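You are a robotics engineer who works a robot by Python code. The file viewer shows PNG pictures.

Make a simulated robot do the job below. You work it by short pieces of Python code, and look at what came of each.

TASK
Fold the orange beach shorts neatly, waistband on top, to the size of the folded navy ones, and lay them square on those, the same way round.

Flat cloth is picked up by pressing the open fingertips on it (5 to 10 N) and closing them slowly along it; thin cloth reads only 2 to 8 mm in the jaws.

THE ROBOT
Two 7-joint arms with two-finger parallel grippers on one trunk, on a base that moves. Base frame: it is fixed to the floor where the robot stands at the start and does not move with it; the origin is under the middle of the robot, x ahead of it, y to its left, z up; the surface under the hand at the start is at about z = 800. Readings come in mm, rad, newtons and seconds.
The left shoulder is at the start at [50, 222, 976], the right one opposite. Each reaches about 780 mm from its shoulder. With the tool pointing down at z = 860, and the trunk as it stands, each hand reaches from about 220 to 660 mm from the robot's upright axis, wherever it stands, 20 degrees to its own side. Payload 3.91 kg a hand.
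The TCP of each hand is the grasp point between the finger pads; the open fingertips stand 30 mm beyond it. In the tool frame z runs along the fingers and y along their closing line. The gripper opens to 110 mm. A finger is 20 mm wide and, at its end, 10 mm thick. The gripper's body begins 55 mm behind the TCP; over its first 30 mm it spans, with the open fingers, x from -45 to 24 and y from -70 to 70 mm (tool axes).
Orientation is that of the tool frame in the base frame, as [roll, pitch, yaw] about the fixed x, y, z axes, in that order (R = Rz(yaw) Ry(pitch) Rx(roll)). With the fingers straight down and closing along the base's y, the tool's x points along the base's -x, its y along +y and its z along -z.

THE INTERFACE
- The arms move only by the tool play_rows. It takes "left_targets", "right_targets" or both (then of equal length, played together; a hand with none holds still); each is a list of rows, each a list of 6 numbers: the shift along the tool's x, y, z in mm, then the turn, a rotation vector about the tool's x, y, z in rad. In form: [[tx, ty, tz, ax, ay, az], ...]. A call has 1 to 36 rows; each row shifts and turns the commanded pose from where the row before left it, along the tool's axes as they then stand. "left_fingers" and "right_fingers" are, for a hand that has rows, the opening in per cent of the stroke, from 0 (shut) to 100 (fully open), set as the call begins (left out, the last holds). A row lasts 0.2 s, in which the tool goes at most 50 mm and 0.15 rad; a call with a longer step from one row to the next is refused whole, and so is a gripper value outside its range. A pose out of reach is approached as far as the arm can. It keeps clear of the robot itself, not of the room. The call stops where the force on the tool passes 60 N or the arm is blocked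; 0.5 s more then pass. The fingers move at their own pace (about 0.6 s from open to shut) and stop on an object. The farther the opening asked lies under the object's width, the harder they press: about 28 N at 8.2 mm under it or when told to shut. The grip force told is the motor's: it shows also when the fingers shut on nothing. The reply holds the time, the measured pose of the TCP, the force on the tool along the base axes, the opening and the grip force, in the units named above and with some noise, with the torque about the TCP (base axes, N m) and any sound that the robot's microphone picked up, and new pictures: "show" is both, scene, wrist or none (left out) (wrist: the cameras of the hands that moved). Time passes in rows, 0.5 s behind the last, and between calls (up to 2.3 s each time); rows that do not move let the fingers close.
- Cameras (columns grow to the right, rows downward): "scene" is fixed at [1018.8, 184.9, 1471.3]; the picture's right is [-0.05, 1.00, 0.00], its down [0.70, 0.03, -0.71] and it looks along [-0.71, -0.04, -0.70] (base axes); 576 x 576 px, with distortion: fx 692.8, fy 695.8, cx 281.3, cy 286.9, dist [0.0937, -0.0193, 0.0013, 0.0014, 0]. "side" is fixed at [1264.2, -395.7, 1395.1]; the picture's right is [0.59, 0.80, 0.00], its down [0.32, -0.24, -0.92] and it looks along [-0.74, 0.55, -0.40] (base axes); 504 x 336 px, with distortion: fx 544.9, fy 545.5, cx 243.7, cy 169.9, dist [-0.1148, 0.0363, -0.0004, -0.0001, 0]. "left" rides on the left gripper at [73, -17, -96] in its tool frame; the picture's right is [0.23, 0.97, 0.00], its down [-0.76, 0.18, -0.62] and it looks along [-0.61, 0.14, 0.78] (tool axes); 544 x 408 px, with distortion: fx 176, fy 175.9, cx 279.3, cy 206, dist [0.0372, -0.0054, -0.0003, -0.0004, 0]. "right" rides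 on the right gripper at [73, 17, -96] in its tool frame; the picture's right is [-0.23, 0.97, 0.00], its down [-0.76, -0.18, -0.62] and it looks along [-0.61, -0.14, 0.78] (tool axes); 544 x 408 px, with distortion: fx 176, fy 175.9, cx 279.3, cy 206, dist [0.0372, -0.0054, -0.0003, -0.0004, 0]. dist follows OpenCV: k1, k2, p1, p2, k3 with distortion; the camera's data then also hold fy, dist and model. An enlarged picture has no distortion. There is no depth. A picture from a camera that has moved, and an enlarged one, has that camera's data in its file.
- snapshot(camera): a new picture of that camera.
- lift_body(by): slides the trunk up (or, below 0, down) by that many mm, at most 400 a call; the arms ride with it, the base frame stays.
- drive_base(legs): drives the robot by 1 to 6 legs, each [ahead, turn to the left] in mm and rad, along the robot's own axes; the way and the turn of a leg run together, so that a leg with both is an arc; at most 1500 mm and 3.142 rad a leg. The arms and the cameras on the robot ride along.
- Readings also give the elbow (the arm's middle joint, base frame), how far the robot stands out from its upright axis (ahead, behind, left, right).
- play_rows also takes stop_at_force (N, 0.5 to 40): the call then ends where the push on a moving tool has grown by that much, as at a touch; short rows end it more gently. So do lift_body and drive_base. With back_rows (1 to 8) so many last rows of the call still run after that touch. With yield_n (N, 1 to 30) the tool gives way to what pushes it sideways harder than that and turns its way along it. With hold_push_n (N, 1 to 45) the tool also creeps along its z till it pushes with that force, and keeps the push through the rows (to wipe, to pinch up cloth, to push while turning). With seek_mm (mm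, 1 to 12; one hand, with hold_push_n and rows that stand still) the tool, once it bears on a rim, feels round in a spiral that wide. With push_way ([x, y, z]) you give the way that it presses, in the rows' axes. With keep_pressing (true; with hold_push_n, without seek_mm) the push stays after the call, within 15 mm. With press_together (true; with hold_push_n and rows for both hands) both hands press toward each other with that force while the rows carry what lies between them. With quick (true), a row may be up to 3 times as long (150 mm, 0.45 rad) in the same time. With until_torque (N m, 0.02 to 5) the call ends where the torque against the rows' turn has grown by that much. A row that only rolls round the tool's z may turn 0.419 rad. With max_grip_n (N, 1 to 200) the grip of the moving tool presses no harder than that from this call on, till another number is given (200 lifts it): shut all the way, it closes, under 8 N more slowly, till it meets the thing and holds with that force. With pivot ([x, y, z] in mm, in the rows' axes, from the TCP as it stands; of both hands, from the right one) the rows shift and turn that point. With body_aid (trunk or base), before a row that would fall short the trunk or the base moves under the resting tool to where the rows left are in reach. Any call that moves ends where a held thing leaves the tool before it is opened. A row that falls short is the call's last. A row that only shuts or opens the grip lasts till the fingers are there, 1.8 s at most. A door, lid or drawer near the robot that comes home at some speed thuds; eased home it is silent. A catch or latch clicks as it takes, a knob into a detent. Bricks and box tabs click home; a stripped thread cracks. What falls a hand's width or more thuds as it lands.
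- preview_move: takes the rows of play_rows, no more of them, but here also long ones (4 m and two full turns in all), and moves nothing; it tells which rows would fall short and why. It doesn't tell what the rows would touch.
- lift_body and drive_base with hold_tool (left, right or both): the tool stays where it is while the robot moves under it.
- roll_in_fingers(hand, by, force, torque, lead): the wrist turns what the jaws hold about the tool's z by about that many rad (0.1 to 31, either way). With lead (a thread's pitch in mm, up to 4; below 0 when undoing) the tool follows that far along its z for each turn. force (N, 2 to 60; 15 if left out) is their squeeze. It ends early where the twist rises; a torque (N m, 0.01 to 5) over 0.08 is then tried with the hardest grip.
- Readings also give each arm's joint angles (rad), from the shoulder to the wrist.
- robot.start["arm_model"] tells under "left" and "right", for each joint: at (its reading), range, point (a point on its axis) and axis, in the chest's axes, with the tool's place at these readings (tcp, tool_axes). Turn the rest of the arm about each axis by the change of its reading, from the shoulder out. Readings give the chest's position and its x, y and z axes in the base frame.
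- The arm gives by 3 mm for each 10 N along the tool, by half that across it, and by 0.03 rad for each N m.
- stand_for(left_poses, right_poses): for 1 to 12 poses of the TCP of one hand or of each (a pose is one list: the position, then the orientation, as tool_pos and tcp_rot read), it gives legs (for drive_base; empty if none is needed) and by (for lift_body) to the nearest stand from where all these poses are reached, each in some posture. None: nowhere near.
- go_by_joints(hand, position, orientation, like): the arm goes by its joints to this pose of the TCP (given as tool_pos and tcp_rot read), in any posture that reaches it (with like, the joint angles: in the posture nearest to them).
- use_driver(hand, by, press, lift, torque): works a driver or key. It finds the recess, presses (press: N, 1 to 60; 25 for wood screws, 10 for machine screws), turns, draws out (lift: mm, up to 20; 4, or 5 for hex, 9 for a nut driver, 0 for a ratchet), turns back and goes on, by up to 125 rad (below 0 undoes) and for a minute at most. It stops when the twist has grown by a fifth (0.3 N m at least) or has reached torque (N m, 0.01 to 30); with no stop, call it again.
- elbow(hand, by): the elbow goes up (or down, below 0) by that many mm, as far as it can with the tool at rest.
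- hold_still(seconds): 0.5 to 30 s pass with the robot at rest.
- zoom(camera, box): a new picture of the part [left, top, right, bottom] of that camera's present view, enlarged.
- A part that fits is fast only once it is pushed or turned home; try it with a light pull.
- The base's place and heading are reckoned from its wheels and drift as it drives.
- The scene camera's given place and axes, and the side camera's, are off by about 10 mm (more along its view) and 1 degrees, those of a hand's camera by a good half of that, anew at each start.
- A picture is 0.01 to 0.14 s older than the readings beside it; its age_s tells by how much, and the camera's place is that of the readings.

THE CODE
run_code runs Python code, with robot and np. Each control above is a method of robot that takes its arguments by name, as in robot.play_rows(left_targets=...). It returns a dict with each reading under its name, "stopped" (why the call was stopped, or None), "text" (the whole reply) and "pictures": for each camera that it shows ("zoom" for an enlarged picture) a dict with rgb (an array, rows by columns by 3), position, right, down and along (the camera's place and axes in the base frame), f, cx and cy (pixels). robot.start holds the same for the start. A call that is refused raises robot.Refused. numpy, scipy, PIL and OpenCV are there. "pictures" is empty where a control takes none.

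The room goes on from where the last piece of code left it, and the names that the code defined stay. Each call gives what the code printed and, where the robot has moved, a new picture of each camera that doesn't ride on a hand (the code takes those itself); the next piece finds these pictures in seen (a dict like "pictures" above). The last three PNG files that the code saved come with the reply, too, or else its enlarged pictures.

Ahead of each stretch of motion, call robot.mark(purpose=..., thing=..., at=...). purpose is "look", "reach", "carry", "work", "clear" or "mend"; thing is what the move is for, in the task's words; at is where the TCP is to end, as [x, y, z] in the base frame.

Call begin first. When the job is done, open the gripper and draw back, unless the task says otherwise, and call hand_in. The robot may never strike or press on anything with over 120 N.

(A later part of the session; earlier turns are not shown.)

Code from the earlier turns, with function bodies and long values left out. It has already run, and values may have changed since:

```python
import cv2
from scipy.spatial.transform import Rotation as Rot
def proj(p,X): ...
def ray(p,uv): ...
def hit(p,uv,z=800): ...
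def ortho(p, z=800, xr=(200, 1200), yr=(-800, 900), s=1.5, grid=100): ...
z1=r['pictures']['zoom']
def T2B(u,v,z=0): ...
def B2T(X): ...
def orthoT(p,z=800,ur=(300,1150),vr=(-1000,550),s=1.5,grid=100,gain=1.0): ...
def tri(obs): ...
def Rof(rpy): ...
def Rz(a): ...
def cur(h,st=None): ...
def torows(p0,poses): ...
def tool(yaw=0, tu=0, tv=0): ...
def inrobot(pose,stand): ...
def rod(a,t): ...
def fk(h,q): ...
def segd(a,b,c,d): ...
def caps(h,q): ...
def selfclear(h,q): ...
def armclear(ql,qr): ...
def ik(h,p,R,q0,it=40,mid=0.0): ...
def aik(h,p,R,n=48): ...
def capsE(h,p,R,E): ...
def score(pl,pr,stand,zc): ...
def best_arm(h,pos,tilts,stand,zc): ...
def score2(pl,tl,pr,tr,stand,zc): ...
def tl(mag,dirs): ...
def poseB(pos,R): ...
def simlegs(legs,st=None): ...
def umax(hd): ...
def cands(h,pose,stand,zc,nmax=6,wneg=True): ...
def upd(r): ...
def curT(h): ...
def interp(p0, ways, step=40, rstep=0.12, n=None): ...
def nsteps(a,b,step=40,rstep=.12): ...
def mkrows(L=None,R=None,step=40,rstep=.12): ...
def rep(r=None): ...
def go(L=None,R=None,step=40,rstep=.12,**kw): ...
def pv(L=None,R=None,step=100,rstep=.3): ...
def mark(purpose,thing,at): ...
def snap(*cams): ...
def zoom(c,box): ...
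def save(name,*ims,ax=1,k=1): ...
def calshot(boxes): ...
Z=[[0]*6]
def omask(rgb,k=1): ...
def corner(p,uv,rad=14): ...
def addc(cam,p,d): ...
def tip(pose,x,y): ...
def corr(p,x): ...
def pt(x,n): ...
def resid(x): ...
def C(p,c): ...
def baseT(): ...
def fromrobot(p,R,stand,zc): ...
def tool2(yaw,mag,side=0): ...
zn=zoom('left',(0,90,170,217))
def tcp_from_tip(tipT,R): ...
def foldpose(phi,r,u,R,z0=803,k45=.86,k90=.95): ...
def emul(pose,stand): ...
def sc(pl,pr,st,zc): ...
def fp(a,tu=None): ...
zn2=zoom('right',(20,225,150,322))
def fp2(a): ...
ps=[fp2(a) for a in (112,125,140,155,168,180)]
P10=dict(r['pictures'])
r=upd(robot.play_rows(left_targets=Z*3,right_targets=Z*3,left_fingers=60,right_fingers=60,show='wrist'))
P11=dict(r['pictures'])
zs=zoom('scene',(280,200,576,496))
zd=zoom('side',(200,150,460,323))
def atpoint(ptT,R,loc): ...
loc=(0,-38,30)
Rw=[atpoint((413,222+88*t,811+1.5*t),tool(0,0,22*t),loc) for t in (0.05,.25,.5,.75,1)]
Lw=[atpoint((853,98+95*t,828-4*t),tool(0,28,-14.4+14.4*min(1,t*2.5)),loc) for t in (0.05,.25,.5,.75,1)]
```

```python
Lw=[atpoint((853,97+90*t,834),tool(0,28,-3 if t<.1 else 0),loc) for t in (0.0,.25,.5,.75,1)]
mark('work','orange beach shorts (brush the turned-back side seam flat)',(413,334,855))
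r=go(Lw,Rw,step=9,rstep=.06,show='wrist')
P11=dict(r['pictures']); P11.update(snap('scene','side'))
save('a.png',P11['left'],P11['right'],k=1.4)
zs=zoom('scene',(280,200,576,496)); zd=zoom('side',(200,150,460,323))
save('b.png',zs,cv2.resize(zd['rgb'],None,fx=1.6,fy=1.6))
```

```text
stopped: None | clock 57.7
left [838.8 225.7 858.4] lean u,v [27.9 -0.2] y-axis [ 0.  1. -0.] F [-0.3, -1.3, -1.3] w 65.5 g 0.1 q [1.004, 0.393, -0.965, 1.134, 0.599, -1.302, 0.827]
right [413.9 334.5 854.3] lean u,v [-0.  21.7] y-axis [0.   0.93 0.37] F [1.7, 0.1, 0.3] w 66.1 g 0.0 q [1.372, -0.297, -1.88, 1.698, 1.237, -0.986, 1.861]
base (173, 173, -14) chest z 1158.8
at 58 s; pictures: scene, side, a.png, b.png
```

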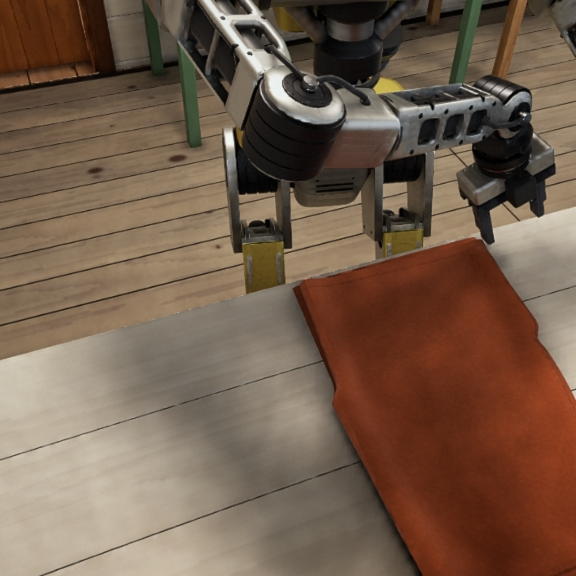

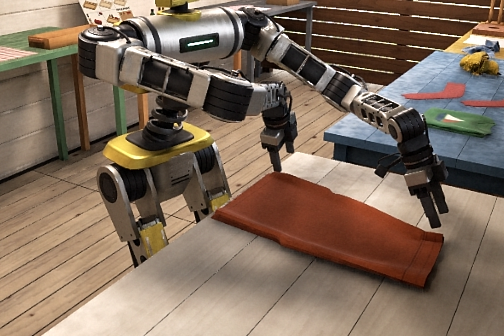

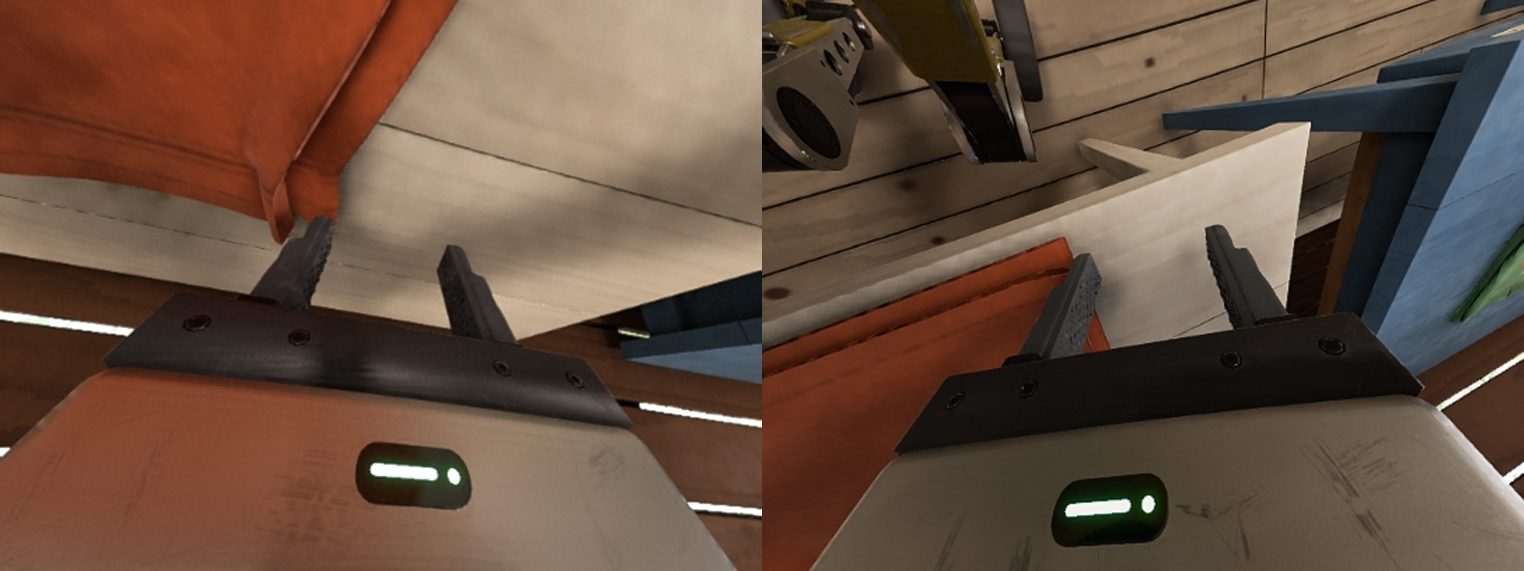

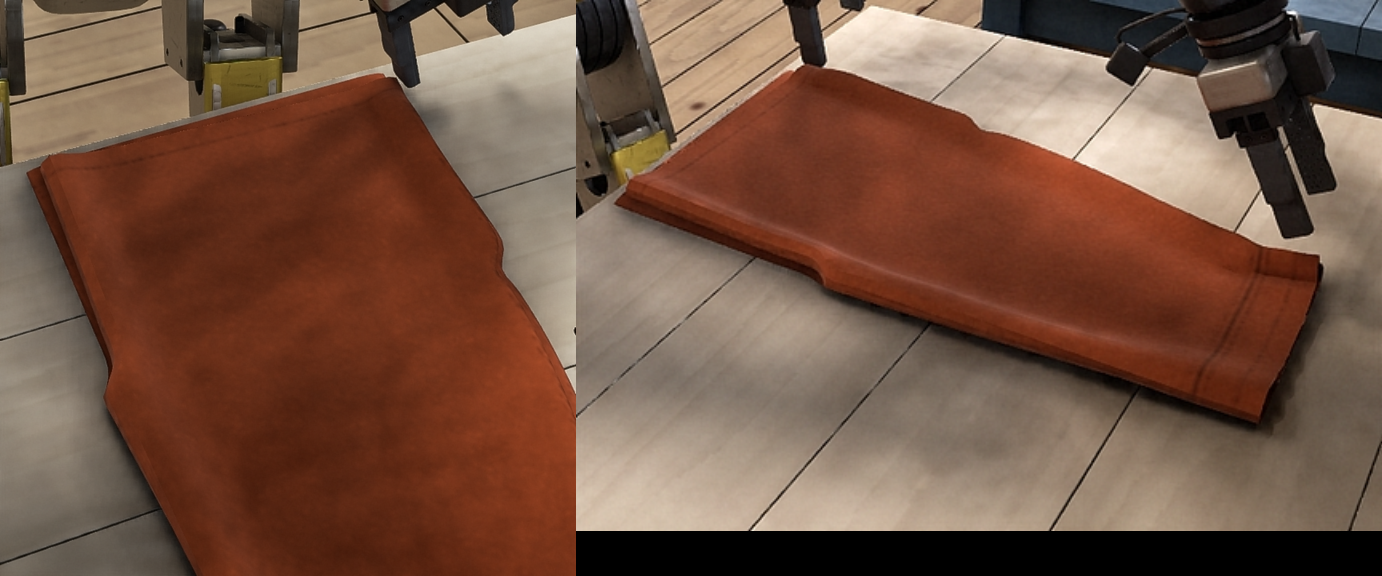

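```python
za=zoom('left',(130,80,290,200)); zb=zoom('side',(390,215,474,271))
save('a.png',np.clip(za['rgb']*1.4,0,255).astype(np.uint8),np.clip(zb['rgb']*1.4,0,255).astype(np.uint8),k=1.4)
zc=zoom('right',(100,130,280,265))
save('b.png',zc,k=1.4)
save('c.png',orthoT(C(zs,'scene'),806,ur=(360,920),vr=(-80,360),s=.9,grid=50),orthoT(C(zd,'side'),806,ur=(360,920),vr=(-80,360),s=.9,grid=50),orthoT(C(P11['left'],'left'),808,ur=(360,920),vr=(-80,360),s=.9,grid=50))
```

```text
at 58 s; pictures: a.png, b.png, c.png
```

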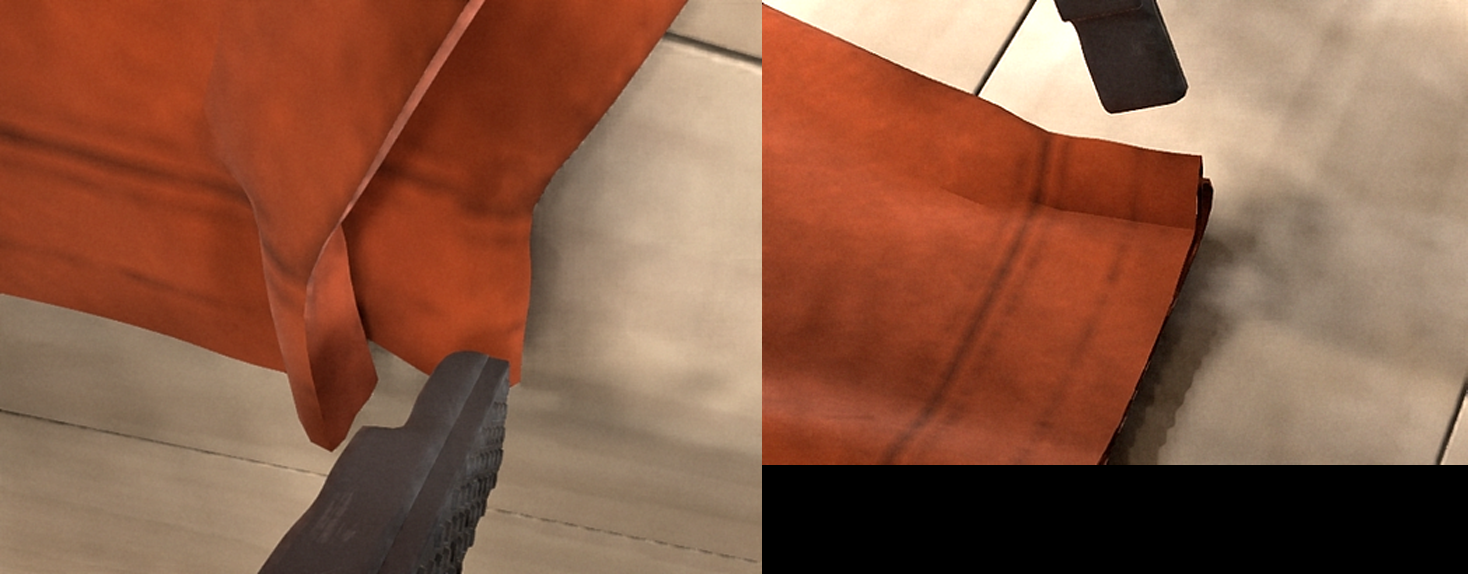

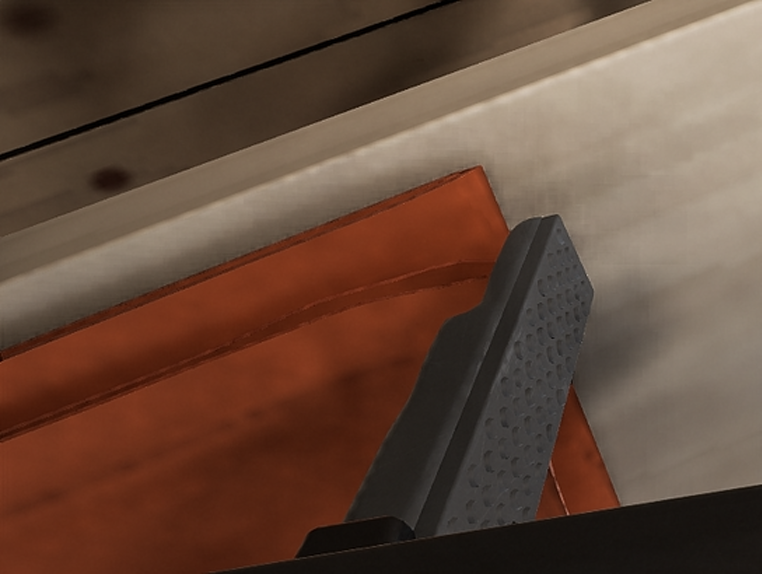

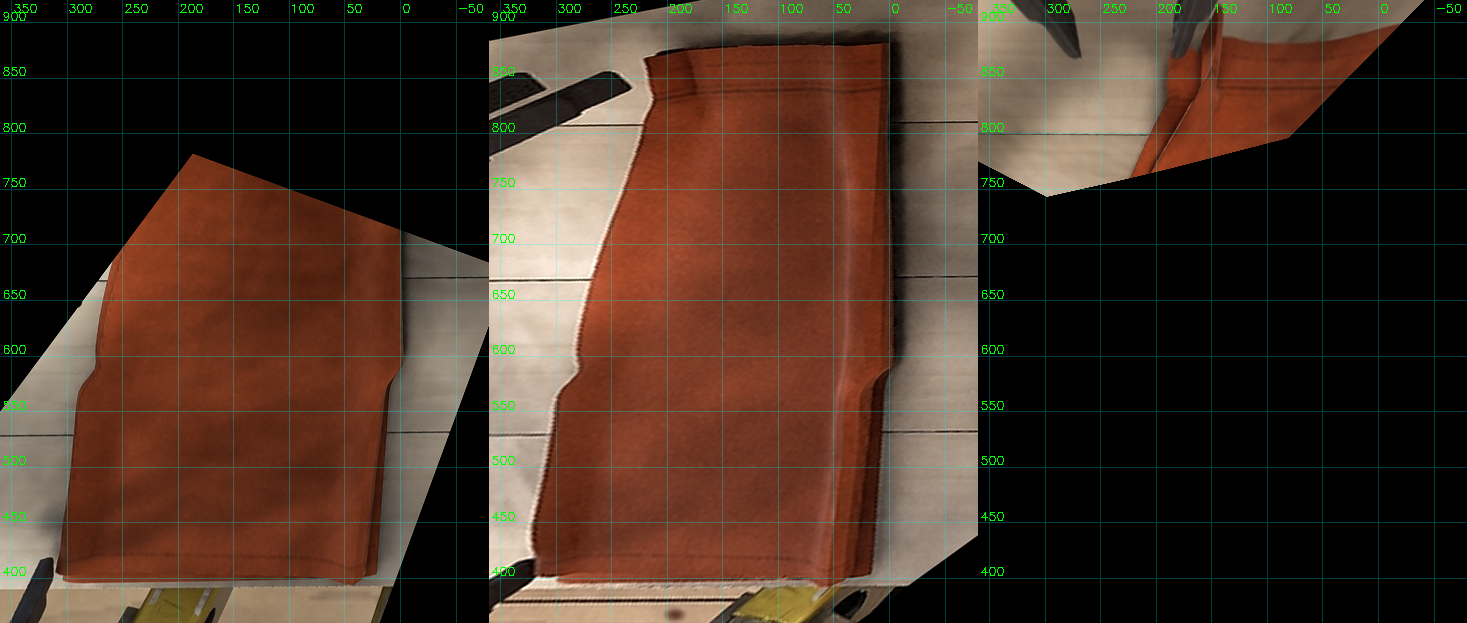

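```python
def triT(obs):
    X,e=tri(obs); return B2T(X).round(),e
A=C(za,'left');B=C(zb,'side')
print('top corner',triT([(A,(333/1.4,450/1.4)),(B,(438/1.4,156/1.4))]))
print('crease',triT([(A,(288/1.4,372/1.4)),(B,(431/1.4,229/1.4))]))
print('seam top',triT([(A,(305/1.4,283/1.4)),(B,(288/1.4,132/1.4))]))
print('lower corner',triT([(A,(521/1.4,384/1.4)),(B,(450/1.4,182/1.4))]))
N1=C(z1,'left');N2=C(zn,'left');N3=C(zn2,'right')
print('navy waist near-left',triT([(N1,(152,106)),(N3,(262,127))]))
print('navy waist seam left',triT([(N1,(222,147)),(N3,(318,154)),(N2,(55/1.4,171/1.4))]))
print('navy upper hem corner',triT([(N2,(220/1.4,148/1.4)),(N3,(444,152))]))
print('navy lower hem corner',triT([(N2,(283/1.4,152/1.4)),(N3,(472,151))]))
print('khaki upper hem corner',triT([(N2,(243/1.4,125/1.4)),(N3,(450,135))]))
print('khaki waist',triT([(N1,(162,82)),(N3,(268,103))]))
for z in (820,830,840,850):
    print(z,'near right',B2T(hit(N3,[[85,177]],z)).round(),'far right',B2T(hit(N2,[[468/1.4,485/1.4]],z)).round(),'far mid',B2T(hit(N2,[[555/1.4,461/1.4]],z)).round())
```

```text
top corner (array([874., 161., 835.]), [3.3, 3.3])
crease (array([877., 150., 821.]), [4.4, 4.4])
seam top (array([837., 164., 830.]), [3.3, 3.3])
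lower corner (array([874., 191., 813.]), [3.4, 3.4])
navy waist near-left (array([ 674., -691.,  805.]), [2.5, 2.5])
navy waist seam left (array([ 697., -634.,  828.]), [6.3, 6.7, 1.7])
navy upper hem corner (array([ 717., -547.,  824.]), [2.0, 2.0])
navy lower hem corner (array([ 729., -536.,  816.]), [1.8, 1.8])
khaki upper hem corner (array([ 719., -556.,  805.]), [1.9, 1.9])
khaki waist (array([ 665., -690.,  789.]), [2.8, 2.8])
820 near right [[ 674. -849.  820.]] far right [[ 951. -858.  820.]] far mid [[ 942. -726.  820.]]
830 near right [[ 665. -824.  830.]] far right [[ 939. -825.  830.]] far mid [[ 931. -698.  830.]]
840 near right [[ 656. -799.  840.]] far right [[ 928. -791.  840.]] far mid [[ 919. -670.  840.]]
850 near right [[ 647. -774.  850.]] far right [[ 916. -757.  850.]] far mid [[ 908. -642.  850.]]
at 58 s; pictures: none, as the robot has not moved
```

```python
Tl=tool(0,25)
lowc=(10,-38,30)
Lw=[atpoint((848,178,847),Tl,lowc),atpoint((848,146,843),Tl,lowc),atpoint((850,143,828),Tl,lowc),atpoint((852,166,820),Tl,lowc),atpoint((853,168,811),Tl,lowc)]
Rw=[((418,310,885),tool(0,0,16)),((430,240,905),tool(0,3,6)),((470,150,915),tool(0,8)),((540,80,920),tool(0,12)),((600,45,920),tool(0,15))]
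pv(Lw,Rw)
mark('work','orange beach shorts (press the kinked waistband end flat)',Lw[-1][0])
r=go(Lw,Rw,step=30,rstep=.1)
r=upd(robot.play_rows(left_targets=Z*6,hold_push_n=9,show='wrist')); rep(r)
za=zoom('left',(130,80,290,200)); zb=zoom('side',(390,215,474,271))
save('a.png',np.clip(za['rgb']*1.4,0,255).astype(np.uint8),np.clip(zb['rgb']*1.4,0,255).astype(np.uint8),k=1.3)
```

```text
every row is in reach
stopped: None | clock 61.3
left [849.7 206.1 842.5] lean u,v [24.9  0.1] y-axis [-0.  1.  0.] F [-0.7, -0.1, 0.9] w 65.5 g 0.6 q [1.047, 0.272, -0.958, 0.922, 0.609, -1.267, 0.763]
right [601.   44.4 919.4] lean u,v [15.   0.1] y-axis [-0.01  1.    0.  ] F [0.4, 1.4, 0.3] w 66.1 g 0.1 q [1.724, 0.354, -1.929, 1.805, 1.382, -1.152, 1.269]
base (173, 173, -14) chest z 1157.4
stopped: None | clock 62.6
left [852.6 205.3 838.7] lean u,v [25.1 -0.4] y-axis [ 0.    1.   -0.01] F [-2.6, -0.7, 6.5] w 65.5 g 0.1 q [1.049, 0.262, -0.955, 0.887, 0.613, -1.237, 0.747]
right [599.9  44.6 919.7] lean u,v [15.1  0.1] y-axis [-0.  1.  0.] F [0.6, 1.4, 0.2] w 66.1 g 0.1 q [1.724, 0.354, -1.929, 1.806, 1.379, -1.154, 1.272]
base (173, 173, -14) chest z 1157.5
at 63 s; pictures: scene, side, a.png
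```

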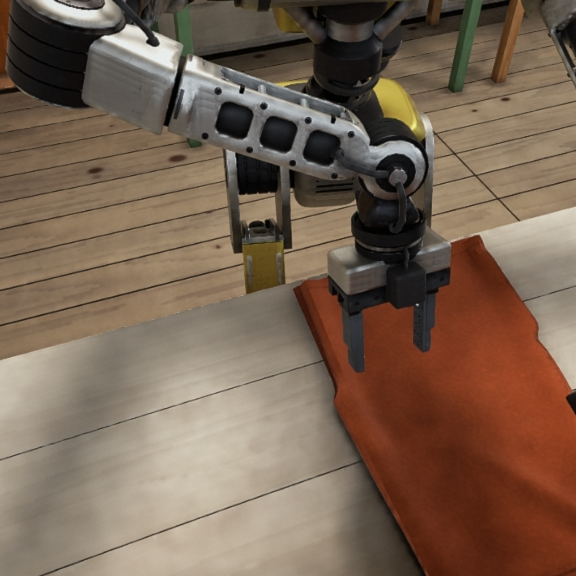

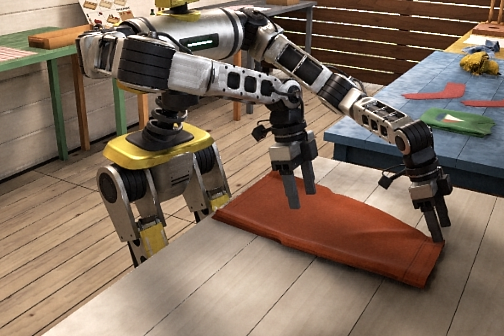

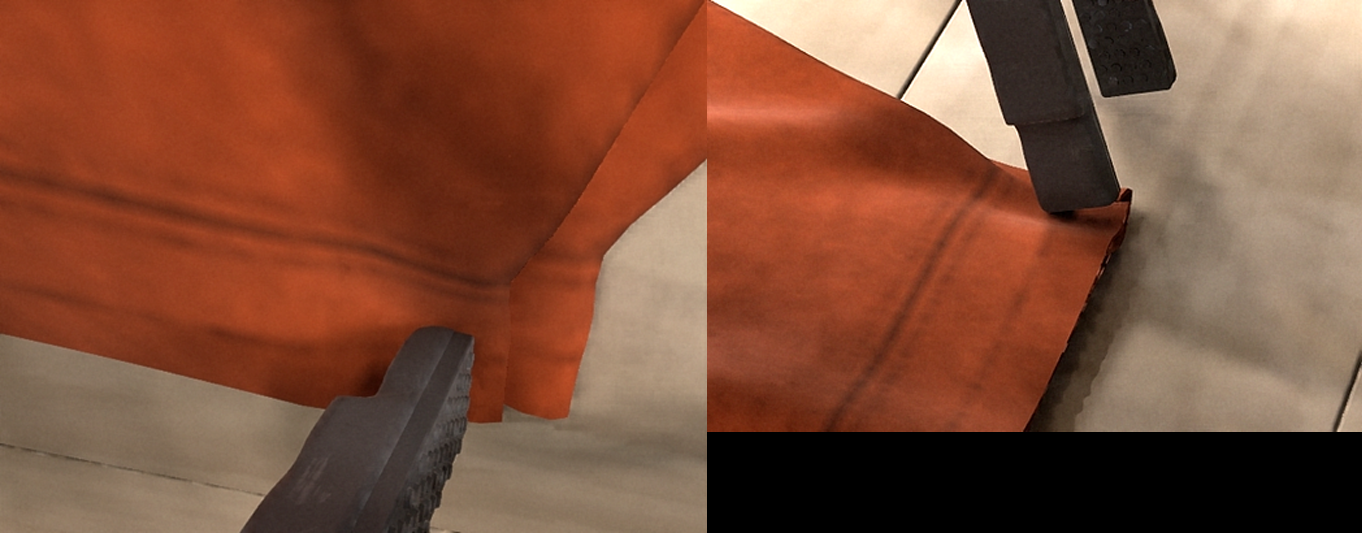

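```python
mark('reach','orange beach shorts (left side just below the waistband)',(815,178,838))
r=go([((845,205,862),tool(0,25)),((800,195,930),tool(0,22))],None,step=35,left_fingers=45,show='wrist')
P12=snap('left','right','scene','side')
za=zoom('left',(150,60,390,240)); zb=zoom('side',(330,200,474,296))
save('a.png',np.clip(za['rgb']*1.3,0,255).astype(np.uint8),np.clip(zb['rgb']*1.3,0,255).astype(np.uint8),k=1.3)
save('b.png',orthoT(C(P12['left'],'left'),808,ur=(560,920),vr=(-60,320),s=.6,grid=20),orthoT(C(P12['right'],'right'),808,ur=(560,920),vr=(-60,320),s=.6,grid=20))
```

```text
stopped: None | clock 63.8
left [801.3 194.9 926. ] lean u,v [21.9  0.8] y-axis [-0.01  1.    0.01] F [0.8, 0.8, -2.3] w 49.3 g 0.1 q [1.082, 0.347, -0.904, 1.274, 0.658, -1.616, 0.869]
right [600.5  44.5 919.4] lean u,v [15.   0.1] y-axis [-0.  1.  0.] F [0.8, 1.4, 0.0] w 66.1 g 0.0 q [1.724, 0.354, -1.929, 1.806, 1.381, -1.154, 1.272]
base (173, 173, -14) chest z 1157.4
at 64 s; pictures: scene, side, a.png, b.png
```

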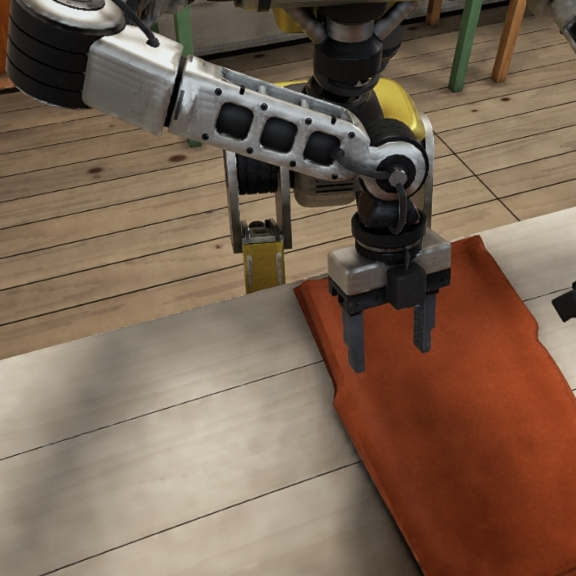

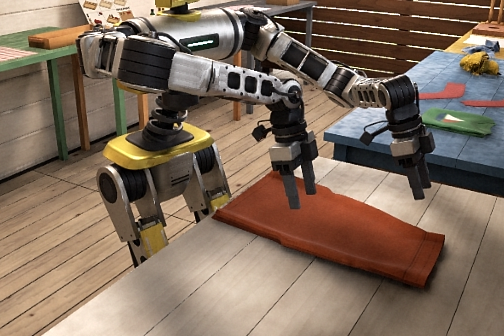

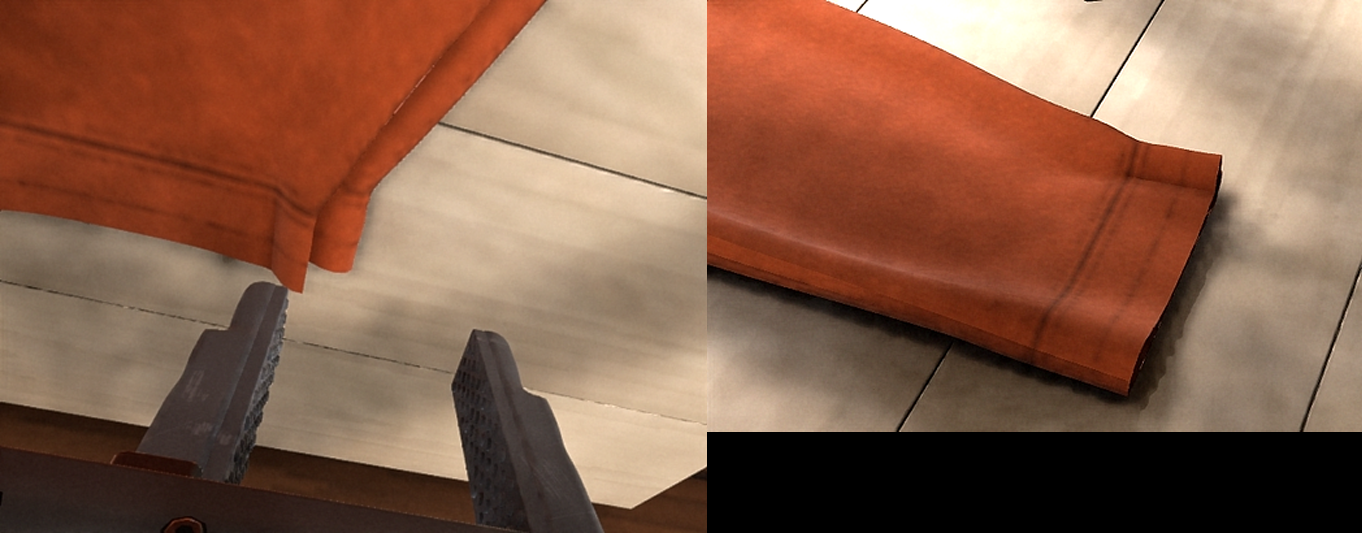

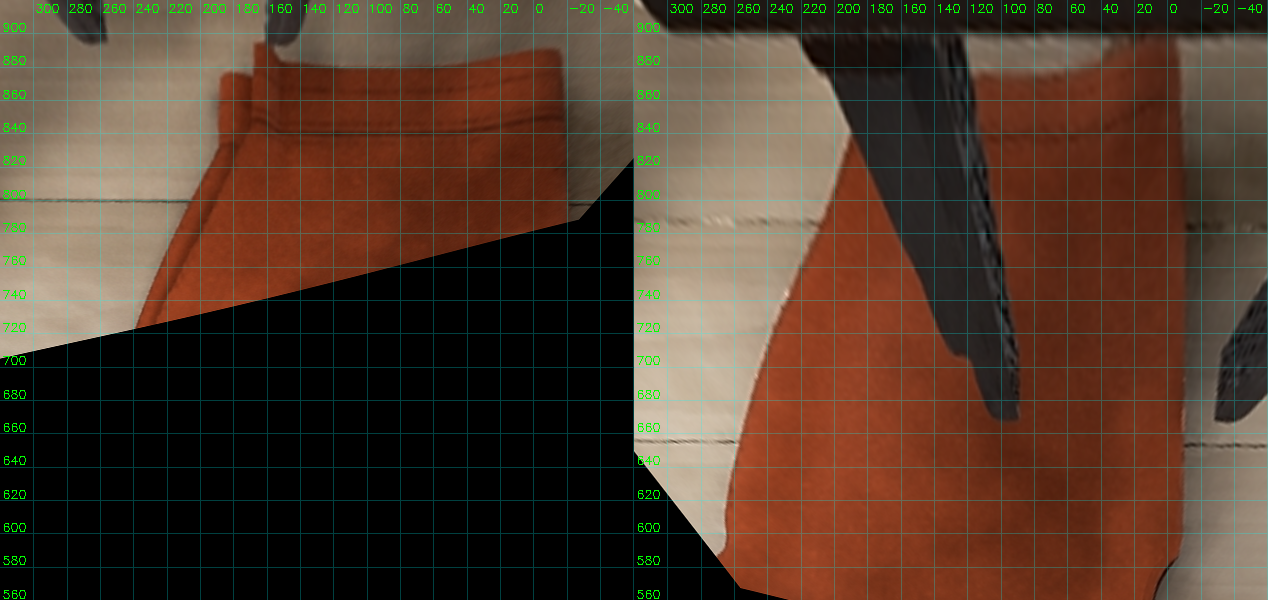

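```python
mark('reach','orange beach shorts (both sides just below the waistband)',(803,180,838))
r=upd(robot.drive_base(legs=[[0,np.radians(10)]])); rep(r)
S0=baseT()
UF=601.
def f2(a,v,r=205,z0=808,t0=20,t1=85):
    k=np.interp(a,[0,20,45,70,90,110,135,160,180],[1,.92,.88,.91,.94,.91,.88,.92,1])
    R=tool(0,t0+(t1-t0)*a/180)
    return tcp_from_tip((UF+r*k*np.cos(np.radians(a)),v,z0+r*k*np.sin(np.radians(a))+20*a/180),R),R
VL,VR=168,30
L=[((790,180,875),tool(0,20)),((803,180,838),tool(0,20))];R=[((790,18,875),tool(0,20)),((803,18,838),tool(0,20))]
for a in (20,45,70,90): L.append(f2(a,VL));R.append(f2(a,VR))
for d in (70,140,210,260):
    st=(S0[0]-d*np.cos(np.radians(S0[2])),S0[1]-d*np.sin(np.radians(S0[2])),S0[2]); L.append(emul(f2(90,VL),st));R.append(emul(f2(90,VR),st))
for a in (105,120,135,150,165,180): L.append(emul(f2(a,VL),st));R.append(emul(f2(a,VR),st))
pv(L,R,step=400,rstep=1)
for a in (90,135,180): print(a,f2(a,VL)[0].round(),sc(f2(a,VL),f2(a,VR),st,1157))
```

```text
stopped: None | clock 65.0
left [788.7 301.7 924.8] lean u,v [21.2  4.4] y-axis [-0.18  0.98  0.01] F [-0.8, 1.3, -2.2] w 49.3 g 0.0 q [1.082, 0.344, -0.904, 1.269, 0.66, -1.616, 0.869]
right [617.  120.  919.2] lean u,v [14.8  2.6] y-axis [-0.18  0.98  0.  ] F [1.2, 1.5, -0.3] w 66.1 g 0.1 q [1.724, 0.353, -1.929, 1.805, 1.381, -1.155, 1.272]
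base (175, 177, -4) chest z 1157.4
every row is in reach
90 [ 577.  168. 1029.] -21
135 [445. 168. 961.] -22
180 [366. 168. 831.] -21
at 65 s; pictures: scene, side
```

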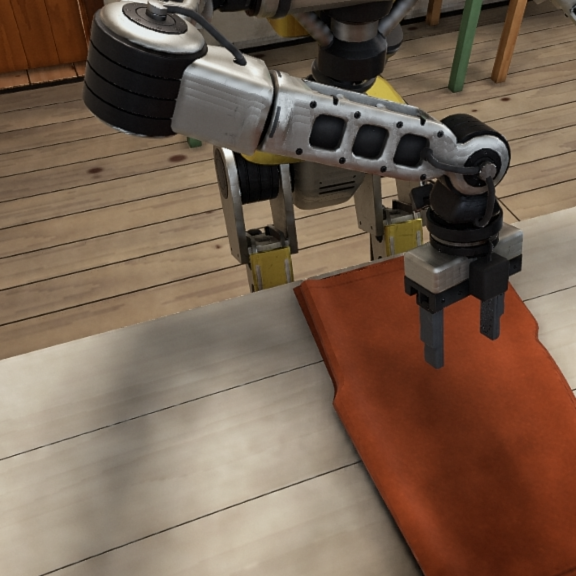

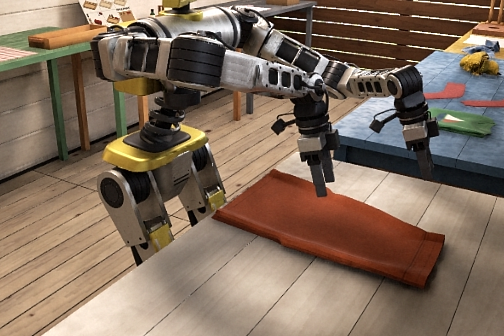

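```python
TL0=tool(0,20,-3);TR0=tool(0,20,5)
r=go([((790,182,880),TL0)],[((790,4,882),TR0)],step=35,left_fingers=35,right_fingers=42,show='wrist')
P13=dict(r['pictures'])
save('a.png',P13['left'],P13['right'],k=1.4)
save('b.png',orthoT(C(P13['left'],'left'),808,ur=(700,920),vr=(-60,260),s=.45,grid=20),orthoT(C(P13['right'],'right'),812,ur=(700,920),vr=(-60,260),s=.45,grid=20))
```

```text
stopped: None | clock 66.9
left [789.9 182.2 879.9] lean u,v [20.  -2.8] y-axis [ 0.01  1.   -0.05] F [-0.2, 0.0, 0.6] w 38.5 g 0.1 q [1.087, 0.061, -0.955, 0.983, 0.637, -1.435, 0.77]
right [790.    4.8 882.1] lean u,v [19.7  5.2] y-axis [-0.02  1.    0.09] F [1.1, -1.1, 0.0] w 46.2 g 0.1 q [1.524, 0.38, -1.847, 1.073, 1.522, -0.963, 0.686]
base (175, 177, -4) chest z 1156.3
at 67 s; pictures: scene, side, a.png, b.png
```

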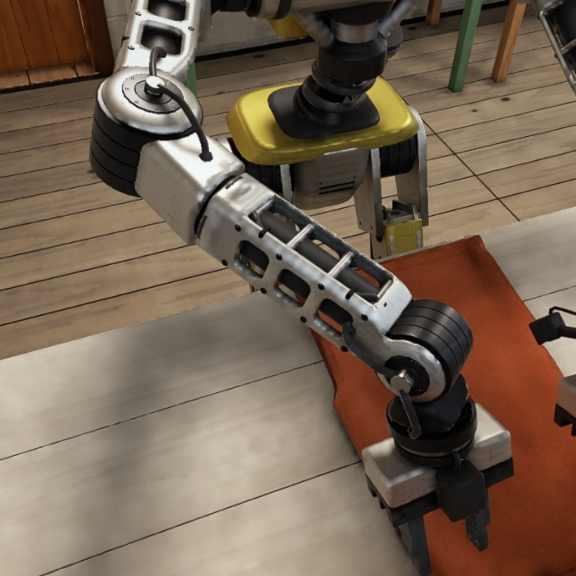

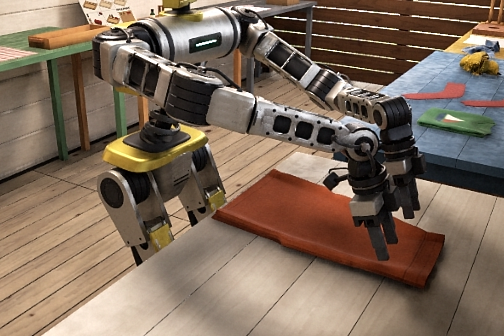

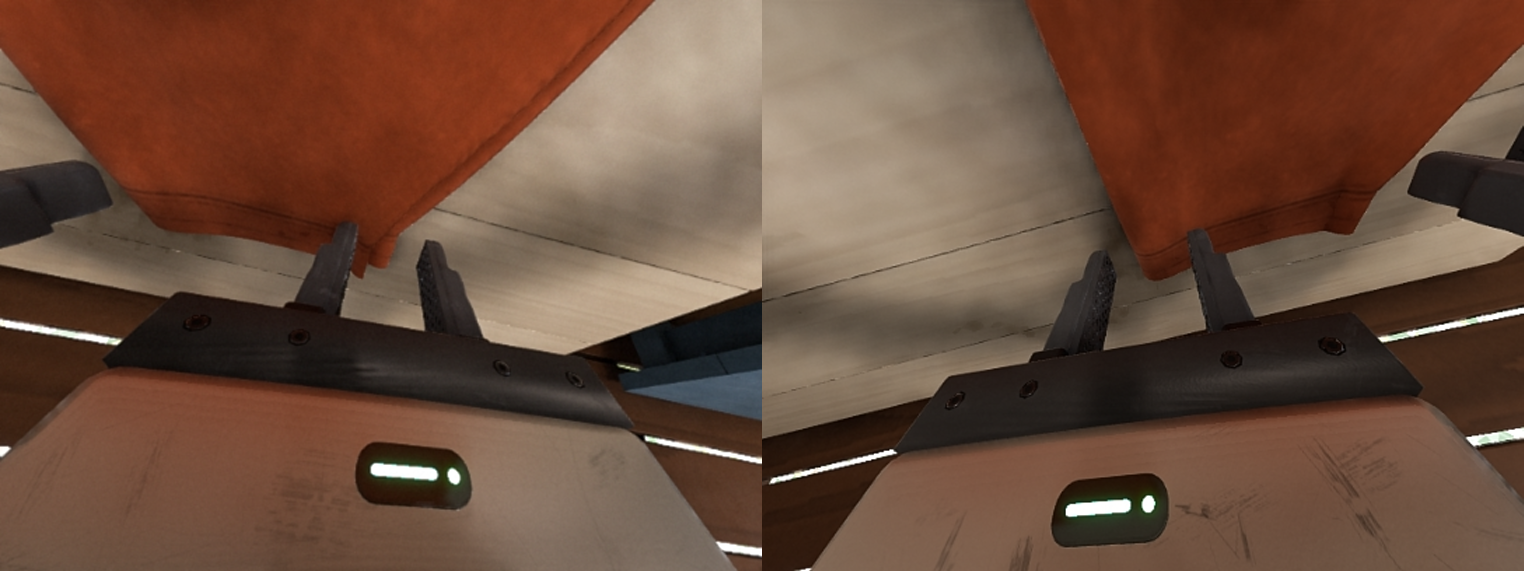

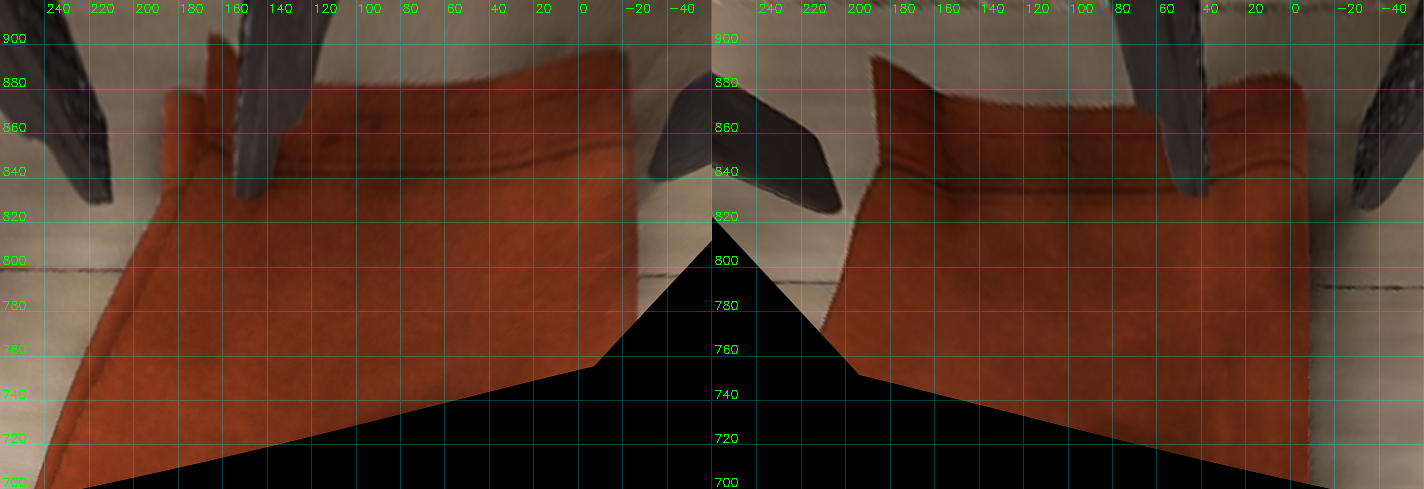

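```python
r=go([((801,173.5,840),TL0)],[((801,7.5,839),TR0)],step=15)
r=upd(robot.play_rows(left_targets=Z*6,right_targets=Z*6,hold_push_n=8,show='wrist')); rep(r)
za=zoom('left',(200,100,360,220)); zb=zoom('right',(200,100,360,220))
save('a.png',np.clip(za['rgb']*1.3,0,255).astype(np.uint8),np.clip(zb['rgb']*1.3,0,255).astype(np.uint8),k=1.3)
print(r['left_ft_torque'],r['right_ft_torque'])
```

```text
stopped: None | clock 68.0
left [800.9 173.3 840.1] lean u,v [20.  -2.8] y-axis [ 0.01  1.   -0.05] F [-1.7, -1.2, 0.7] w 38.5 g 0.1 q [1.079, -0.021, -0.969, 0.773, 0.616, -1.288, 0.717]
right [800.6   7.3 838.8] lean u,v [20.3  4.7] y-axis [-0.01  1.    0.08] F [1.5, 0.5, 0.9] w 46.2 g 0.0 q [1.436, 0.298, -1.873, 0.92, 1.525, -0.88, 0.639]
base (175, 177, -4) chest z 1157.7
stopped: None | clock 69.3
left [802.7 173.  837.4] lean u,v [20.2 -2.9] y-axis [ 0.01  1.   -0.05] F [-3.4, -1.0, 5.6] w 38.1 g 0.0 q [1.084, -0.035, -0.967, 0.735, 0.614, -1.265, 0.707]
right [803.7   7.5 833.8] lean u,v [20.4  4.6] y-axis [-0.01  1.    0.08] F [-2.4, -1.4, 7.0] w 45.8 g 0.1 q [1.415, 0.276, -1.862, 0.867, 1.532, -0.876, 0.611]
base (175, 177, -4) chest z 1157.8
[-0.08, -0.08, 0.23] [-0.11, 0.04, 0.16]
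at 69 s; pictures: scene, side, a.png
```

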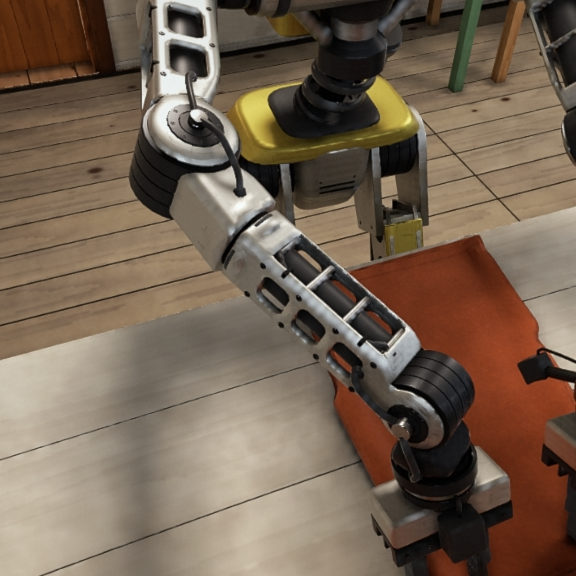

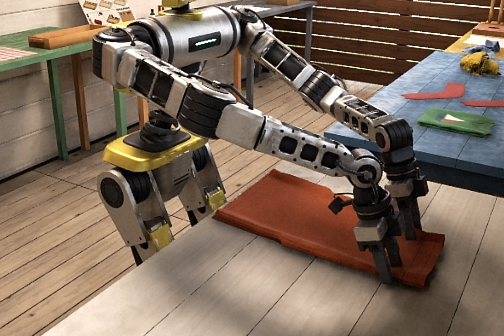

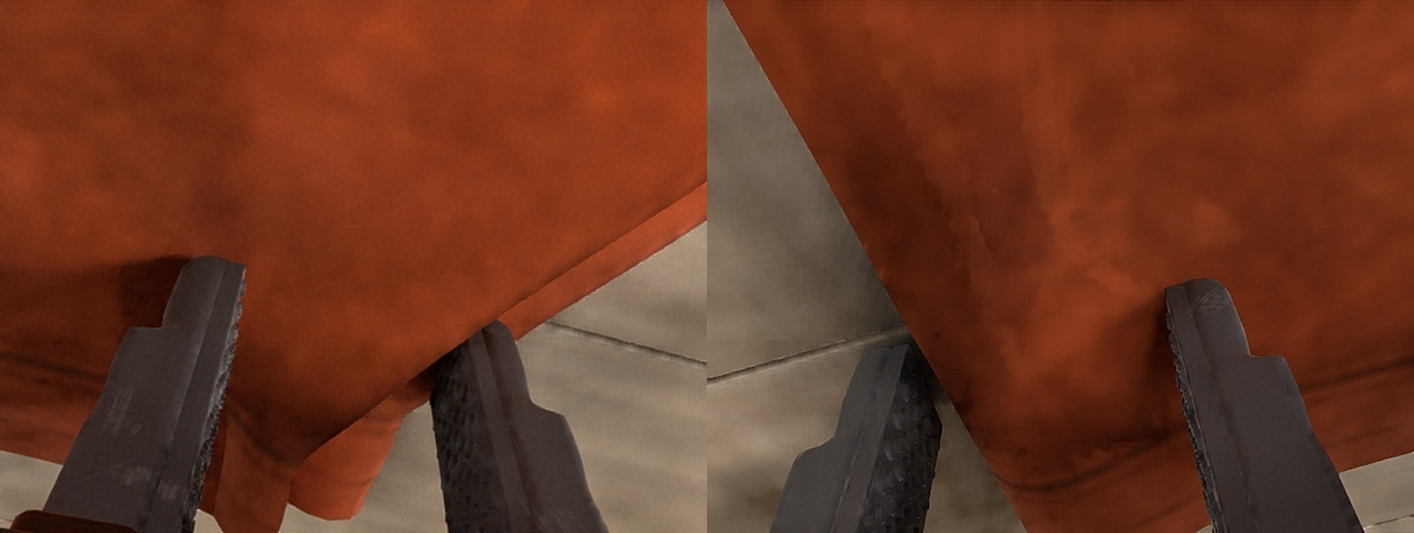

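```python
def rowsT(h,d,n): 
    R=curT(h)[1]; return [[float(x) for x in np.r_[R.T@(np.array(d,float)/n),0,0,0]]]*n
mark('work','orange beach shorts (pinch both sides below the waistband)',(803,160,837))
r=upd(robot.play_rows(left_targets=rowsT('left',(0,-12,0),4)+Z*5,right_targets=rowsT('right',(0,15,0),4)+Z*5,left_fingers=0,right_fingers=0,hold_push_n=8,max_grip_n=7.8,show='wrist')); rep(r)
za=zoom('left',(180,70,380,220)); zb=zoom('right',(180,70,380,220)); zd=zoom('side',(340,215,460,295))
save('a.png',np.clip(za['rgb']*1.3,0,255).astype(np.uint8),np.clip(zb['rgb']*1.3,0,255).astype(np.uint8),k=1.3)
save('b.png',zd,k=1.6)
```

```text
stopped: None | clock 71.8
left [804.  159.9 837.5] lean u,v [20.3 -3.3] y-axis [ 0.01  1.   -0.06] F [-0.8, 0.0, 8.0] w 6.3 g 6.9 q [1.101, -0.082, -0.962, 0.668, 0.611, -1.239, 0.702]
right [805.1  24.7 834.2] lean u,v [20.6  5.2] y-axis [-0.01  1.    0.09] F [1.6, 2.4, 9.1] w 15.4 g 3.4 q [1.408, 0.239, -1.85, 0.846, 1.525, -0.88, 0.625]
base (175, 177, -4) chest z 1157.7
at 72 s; pictures: scene, side, a.png, b.png
```

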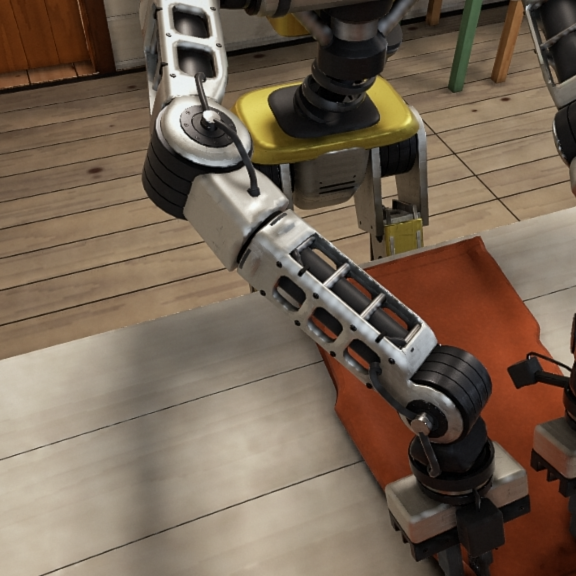

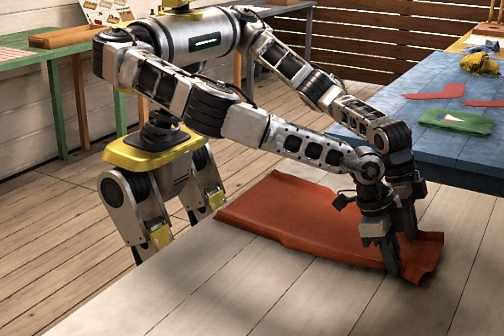

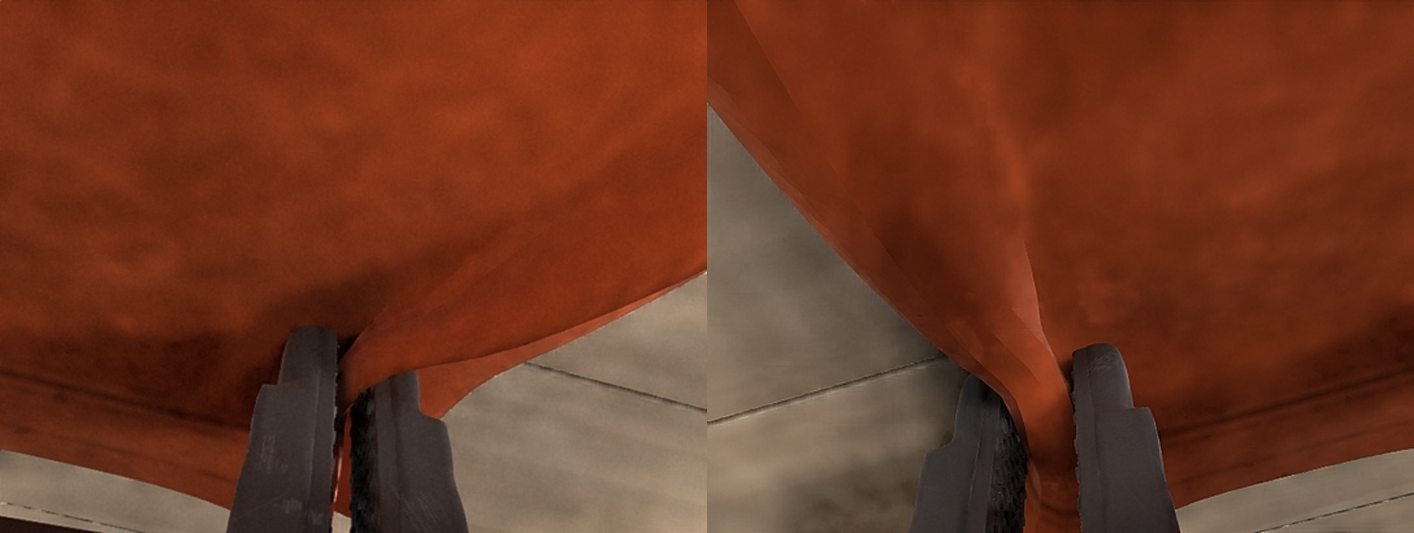

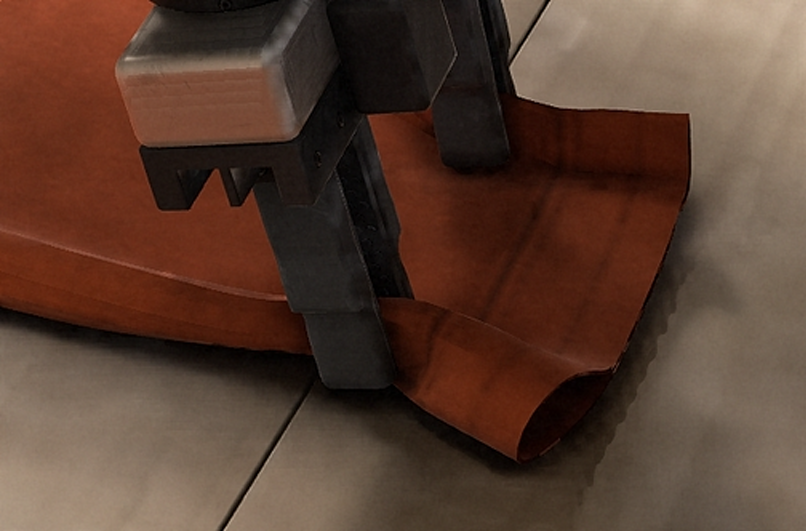

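```python
r=upd(robot.play_rows(left_targets=Z*4,right_targets=Z*4,left_fingers=0,right_fingers=0,max_grip_n=16)); rep(r)
mark('work','orange beach shorts (fold the waistband over the legs)',(366,160,835))
VL,VR=158.5,27.5
def f2(a,side,r=206,z0=809,t0=20,t1=85):
    k=np.interp(a,[0,20,45,70,90,110,135,160,180],[1,.93,.9,.92,.95,.92,.9,.93,1])
    R=Rot.from_rotvec([0,-np.radians(t0+(t1-t0)*a/180),0]).as_matrix()@tool(0,0,-4 if side=='L' else 5)
    return tcp_from_tip((UF+6*(1-a/180)+r*k*np.cos(np.radians(a)),VL if side=='L' else VR,z0+r*k*np.sin(np.radians(a))+18*a/180),R),R
print(f2(0,'L')[0],f2(0,'R')[0],f2(13,'L')[0])
r=go([f2(13,'L')],[f2(13,'R')],step=15,show='wrist')
za=zoom('left',(180,70,380,220)); zb=zoom('right',(180,70,380,220)); zd=zoom('side',(330,195,465,285))
save('a.png',np.clip(za['rgb']*1.3,0,255).astype(np.uint8),np.clip(zb['rgb']*1.3,0,255).astype(np.uint8),k=1.3)
save('b.png',np.clip(zd['rgb']*1.4,0,255).astype(np.uint8),k=1.8)
```

```text
stopped: None | clock 73.0
left [804.4 159.9 837.4] lean u,v [20.2 -3.3] y-axis [ 0.01  1.   -0.06] F [-2.4, -0.8, 8.6] w 2.8 g 17.6 q [1.103, -0.084, -0.963, 0.661, 0.613, -1.237, 0.696]
right [805.   25.3 834.5] lean u,v [20.7  5.1] y-axis [-0.02  1.    0.09] F [0.0, 3.1, 8.8] w 10.5 g 14.2 q [1.408, 0.241, -1.848, 0.85, 1.52, -0.878, 0.627]
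base (175, 177, -4) chest z 1157.7
[802.76439002 160.59269421 837.1221073 ] [802.7784404   24.88532772 837.0835042 ] [785.65129064 160.59269421 881.72151632]
stopped: None | clock 74.3
left [785.4 160.7 876.4] lean u,v [24.2 -3.9] y-axis [ 0.03  1.   -0.06] F [0.9, -1.5, -2.1] w 2.8 g 17.5 q [1.047, 0.044, -0.967, 1.037, 0.562, -1.384, 0.82]
right [786.1  24.5 875.4] lean u,v [24.3  4.7] y-axis [-0.03  1.    0.07] F [0.2, 3.3, 0.3] w 9.4 g 14.5 q [1.518, 0.377, -1.88, 1.168, 1.382, -0.888, 0.838]
base (175, 177, -4) chest z 1157.6
at 74 s; pictures: scene, side, a.png, b.png
```

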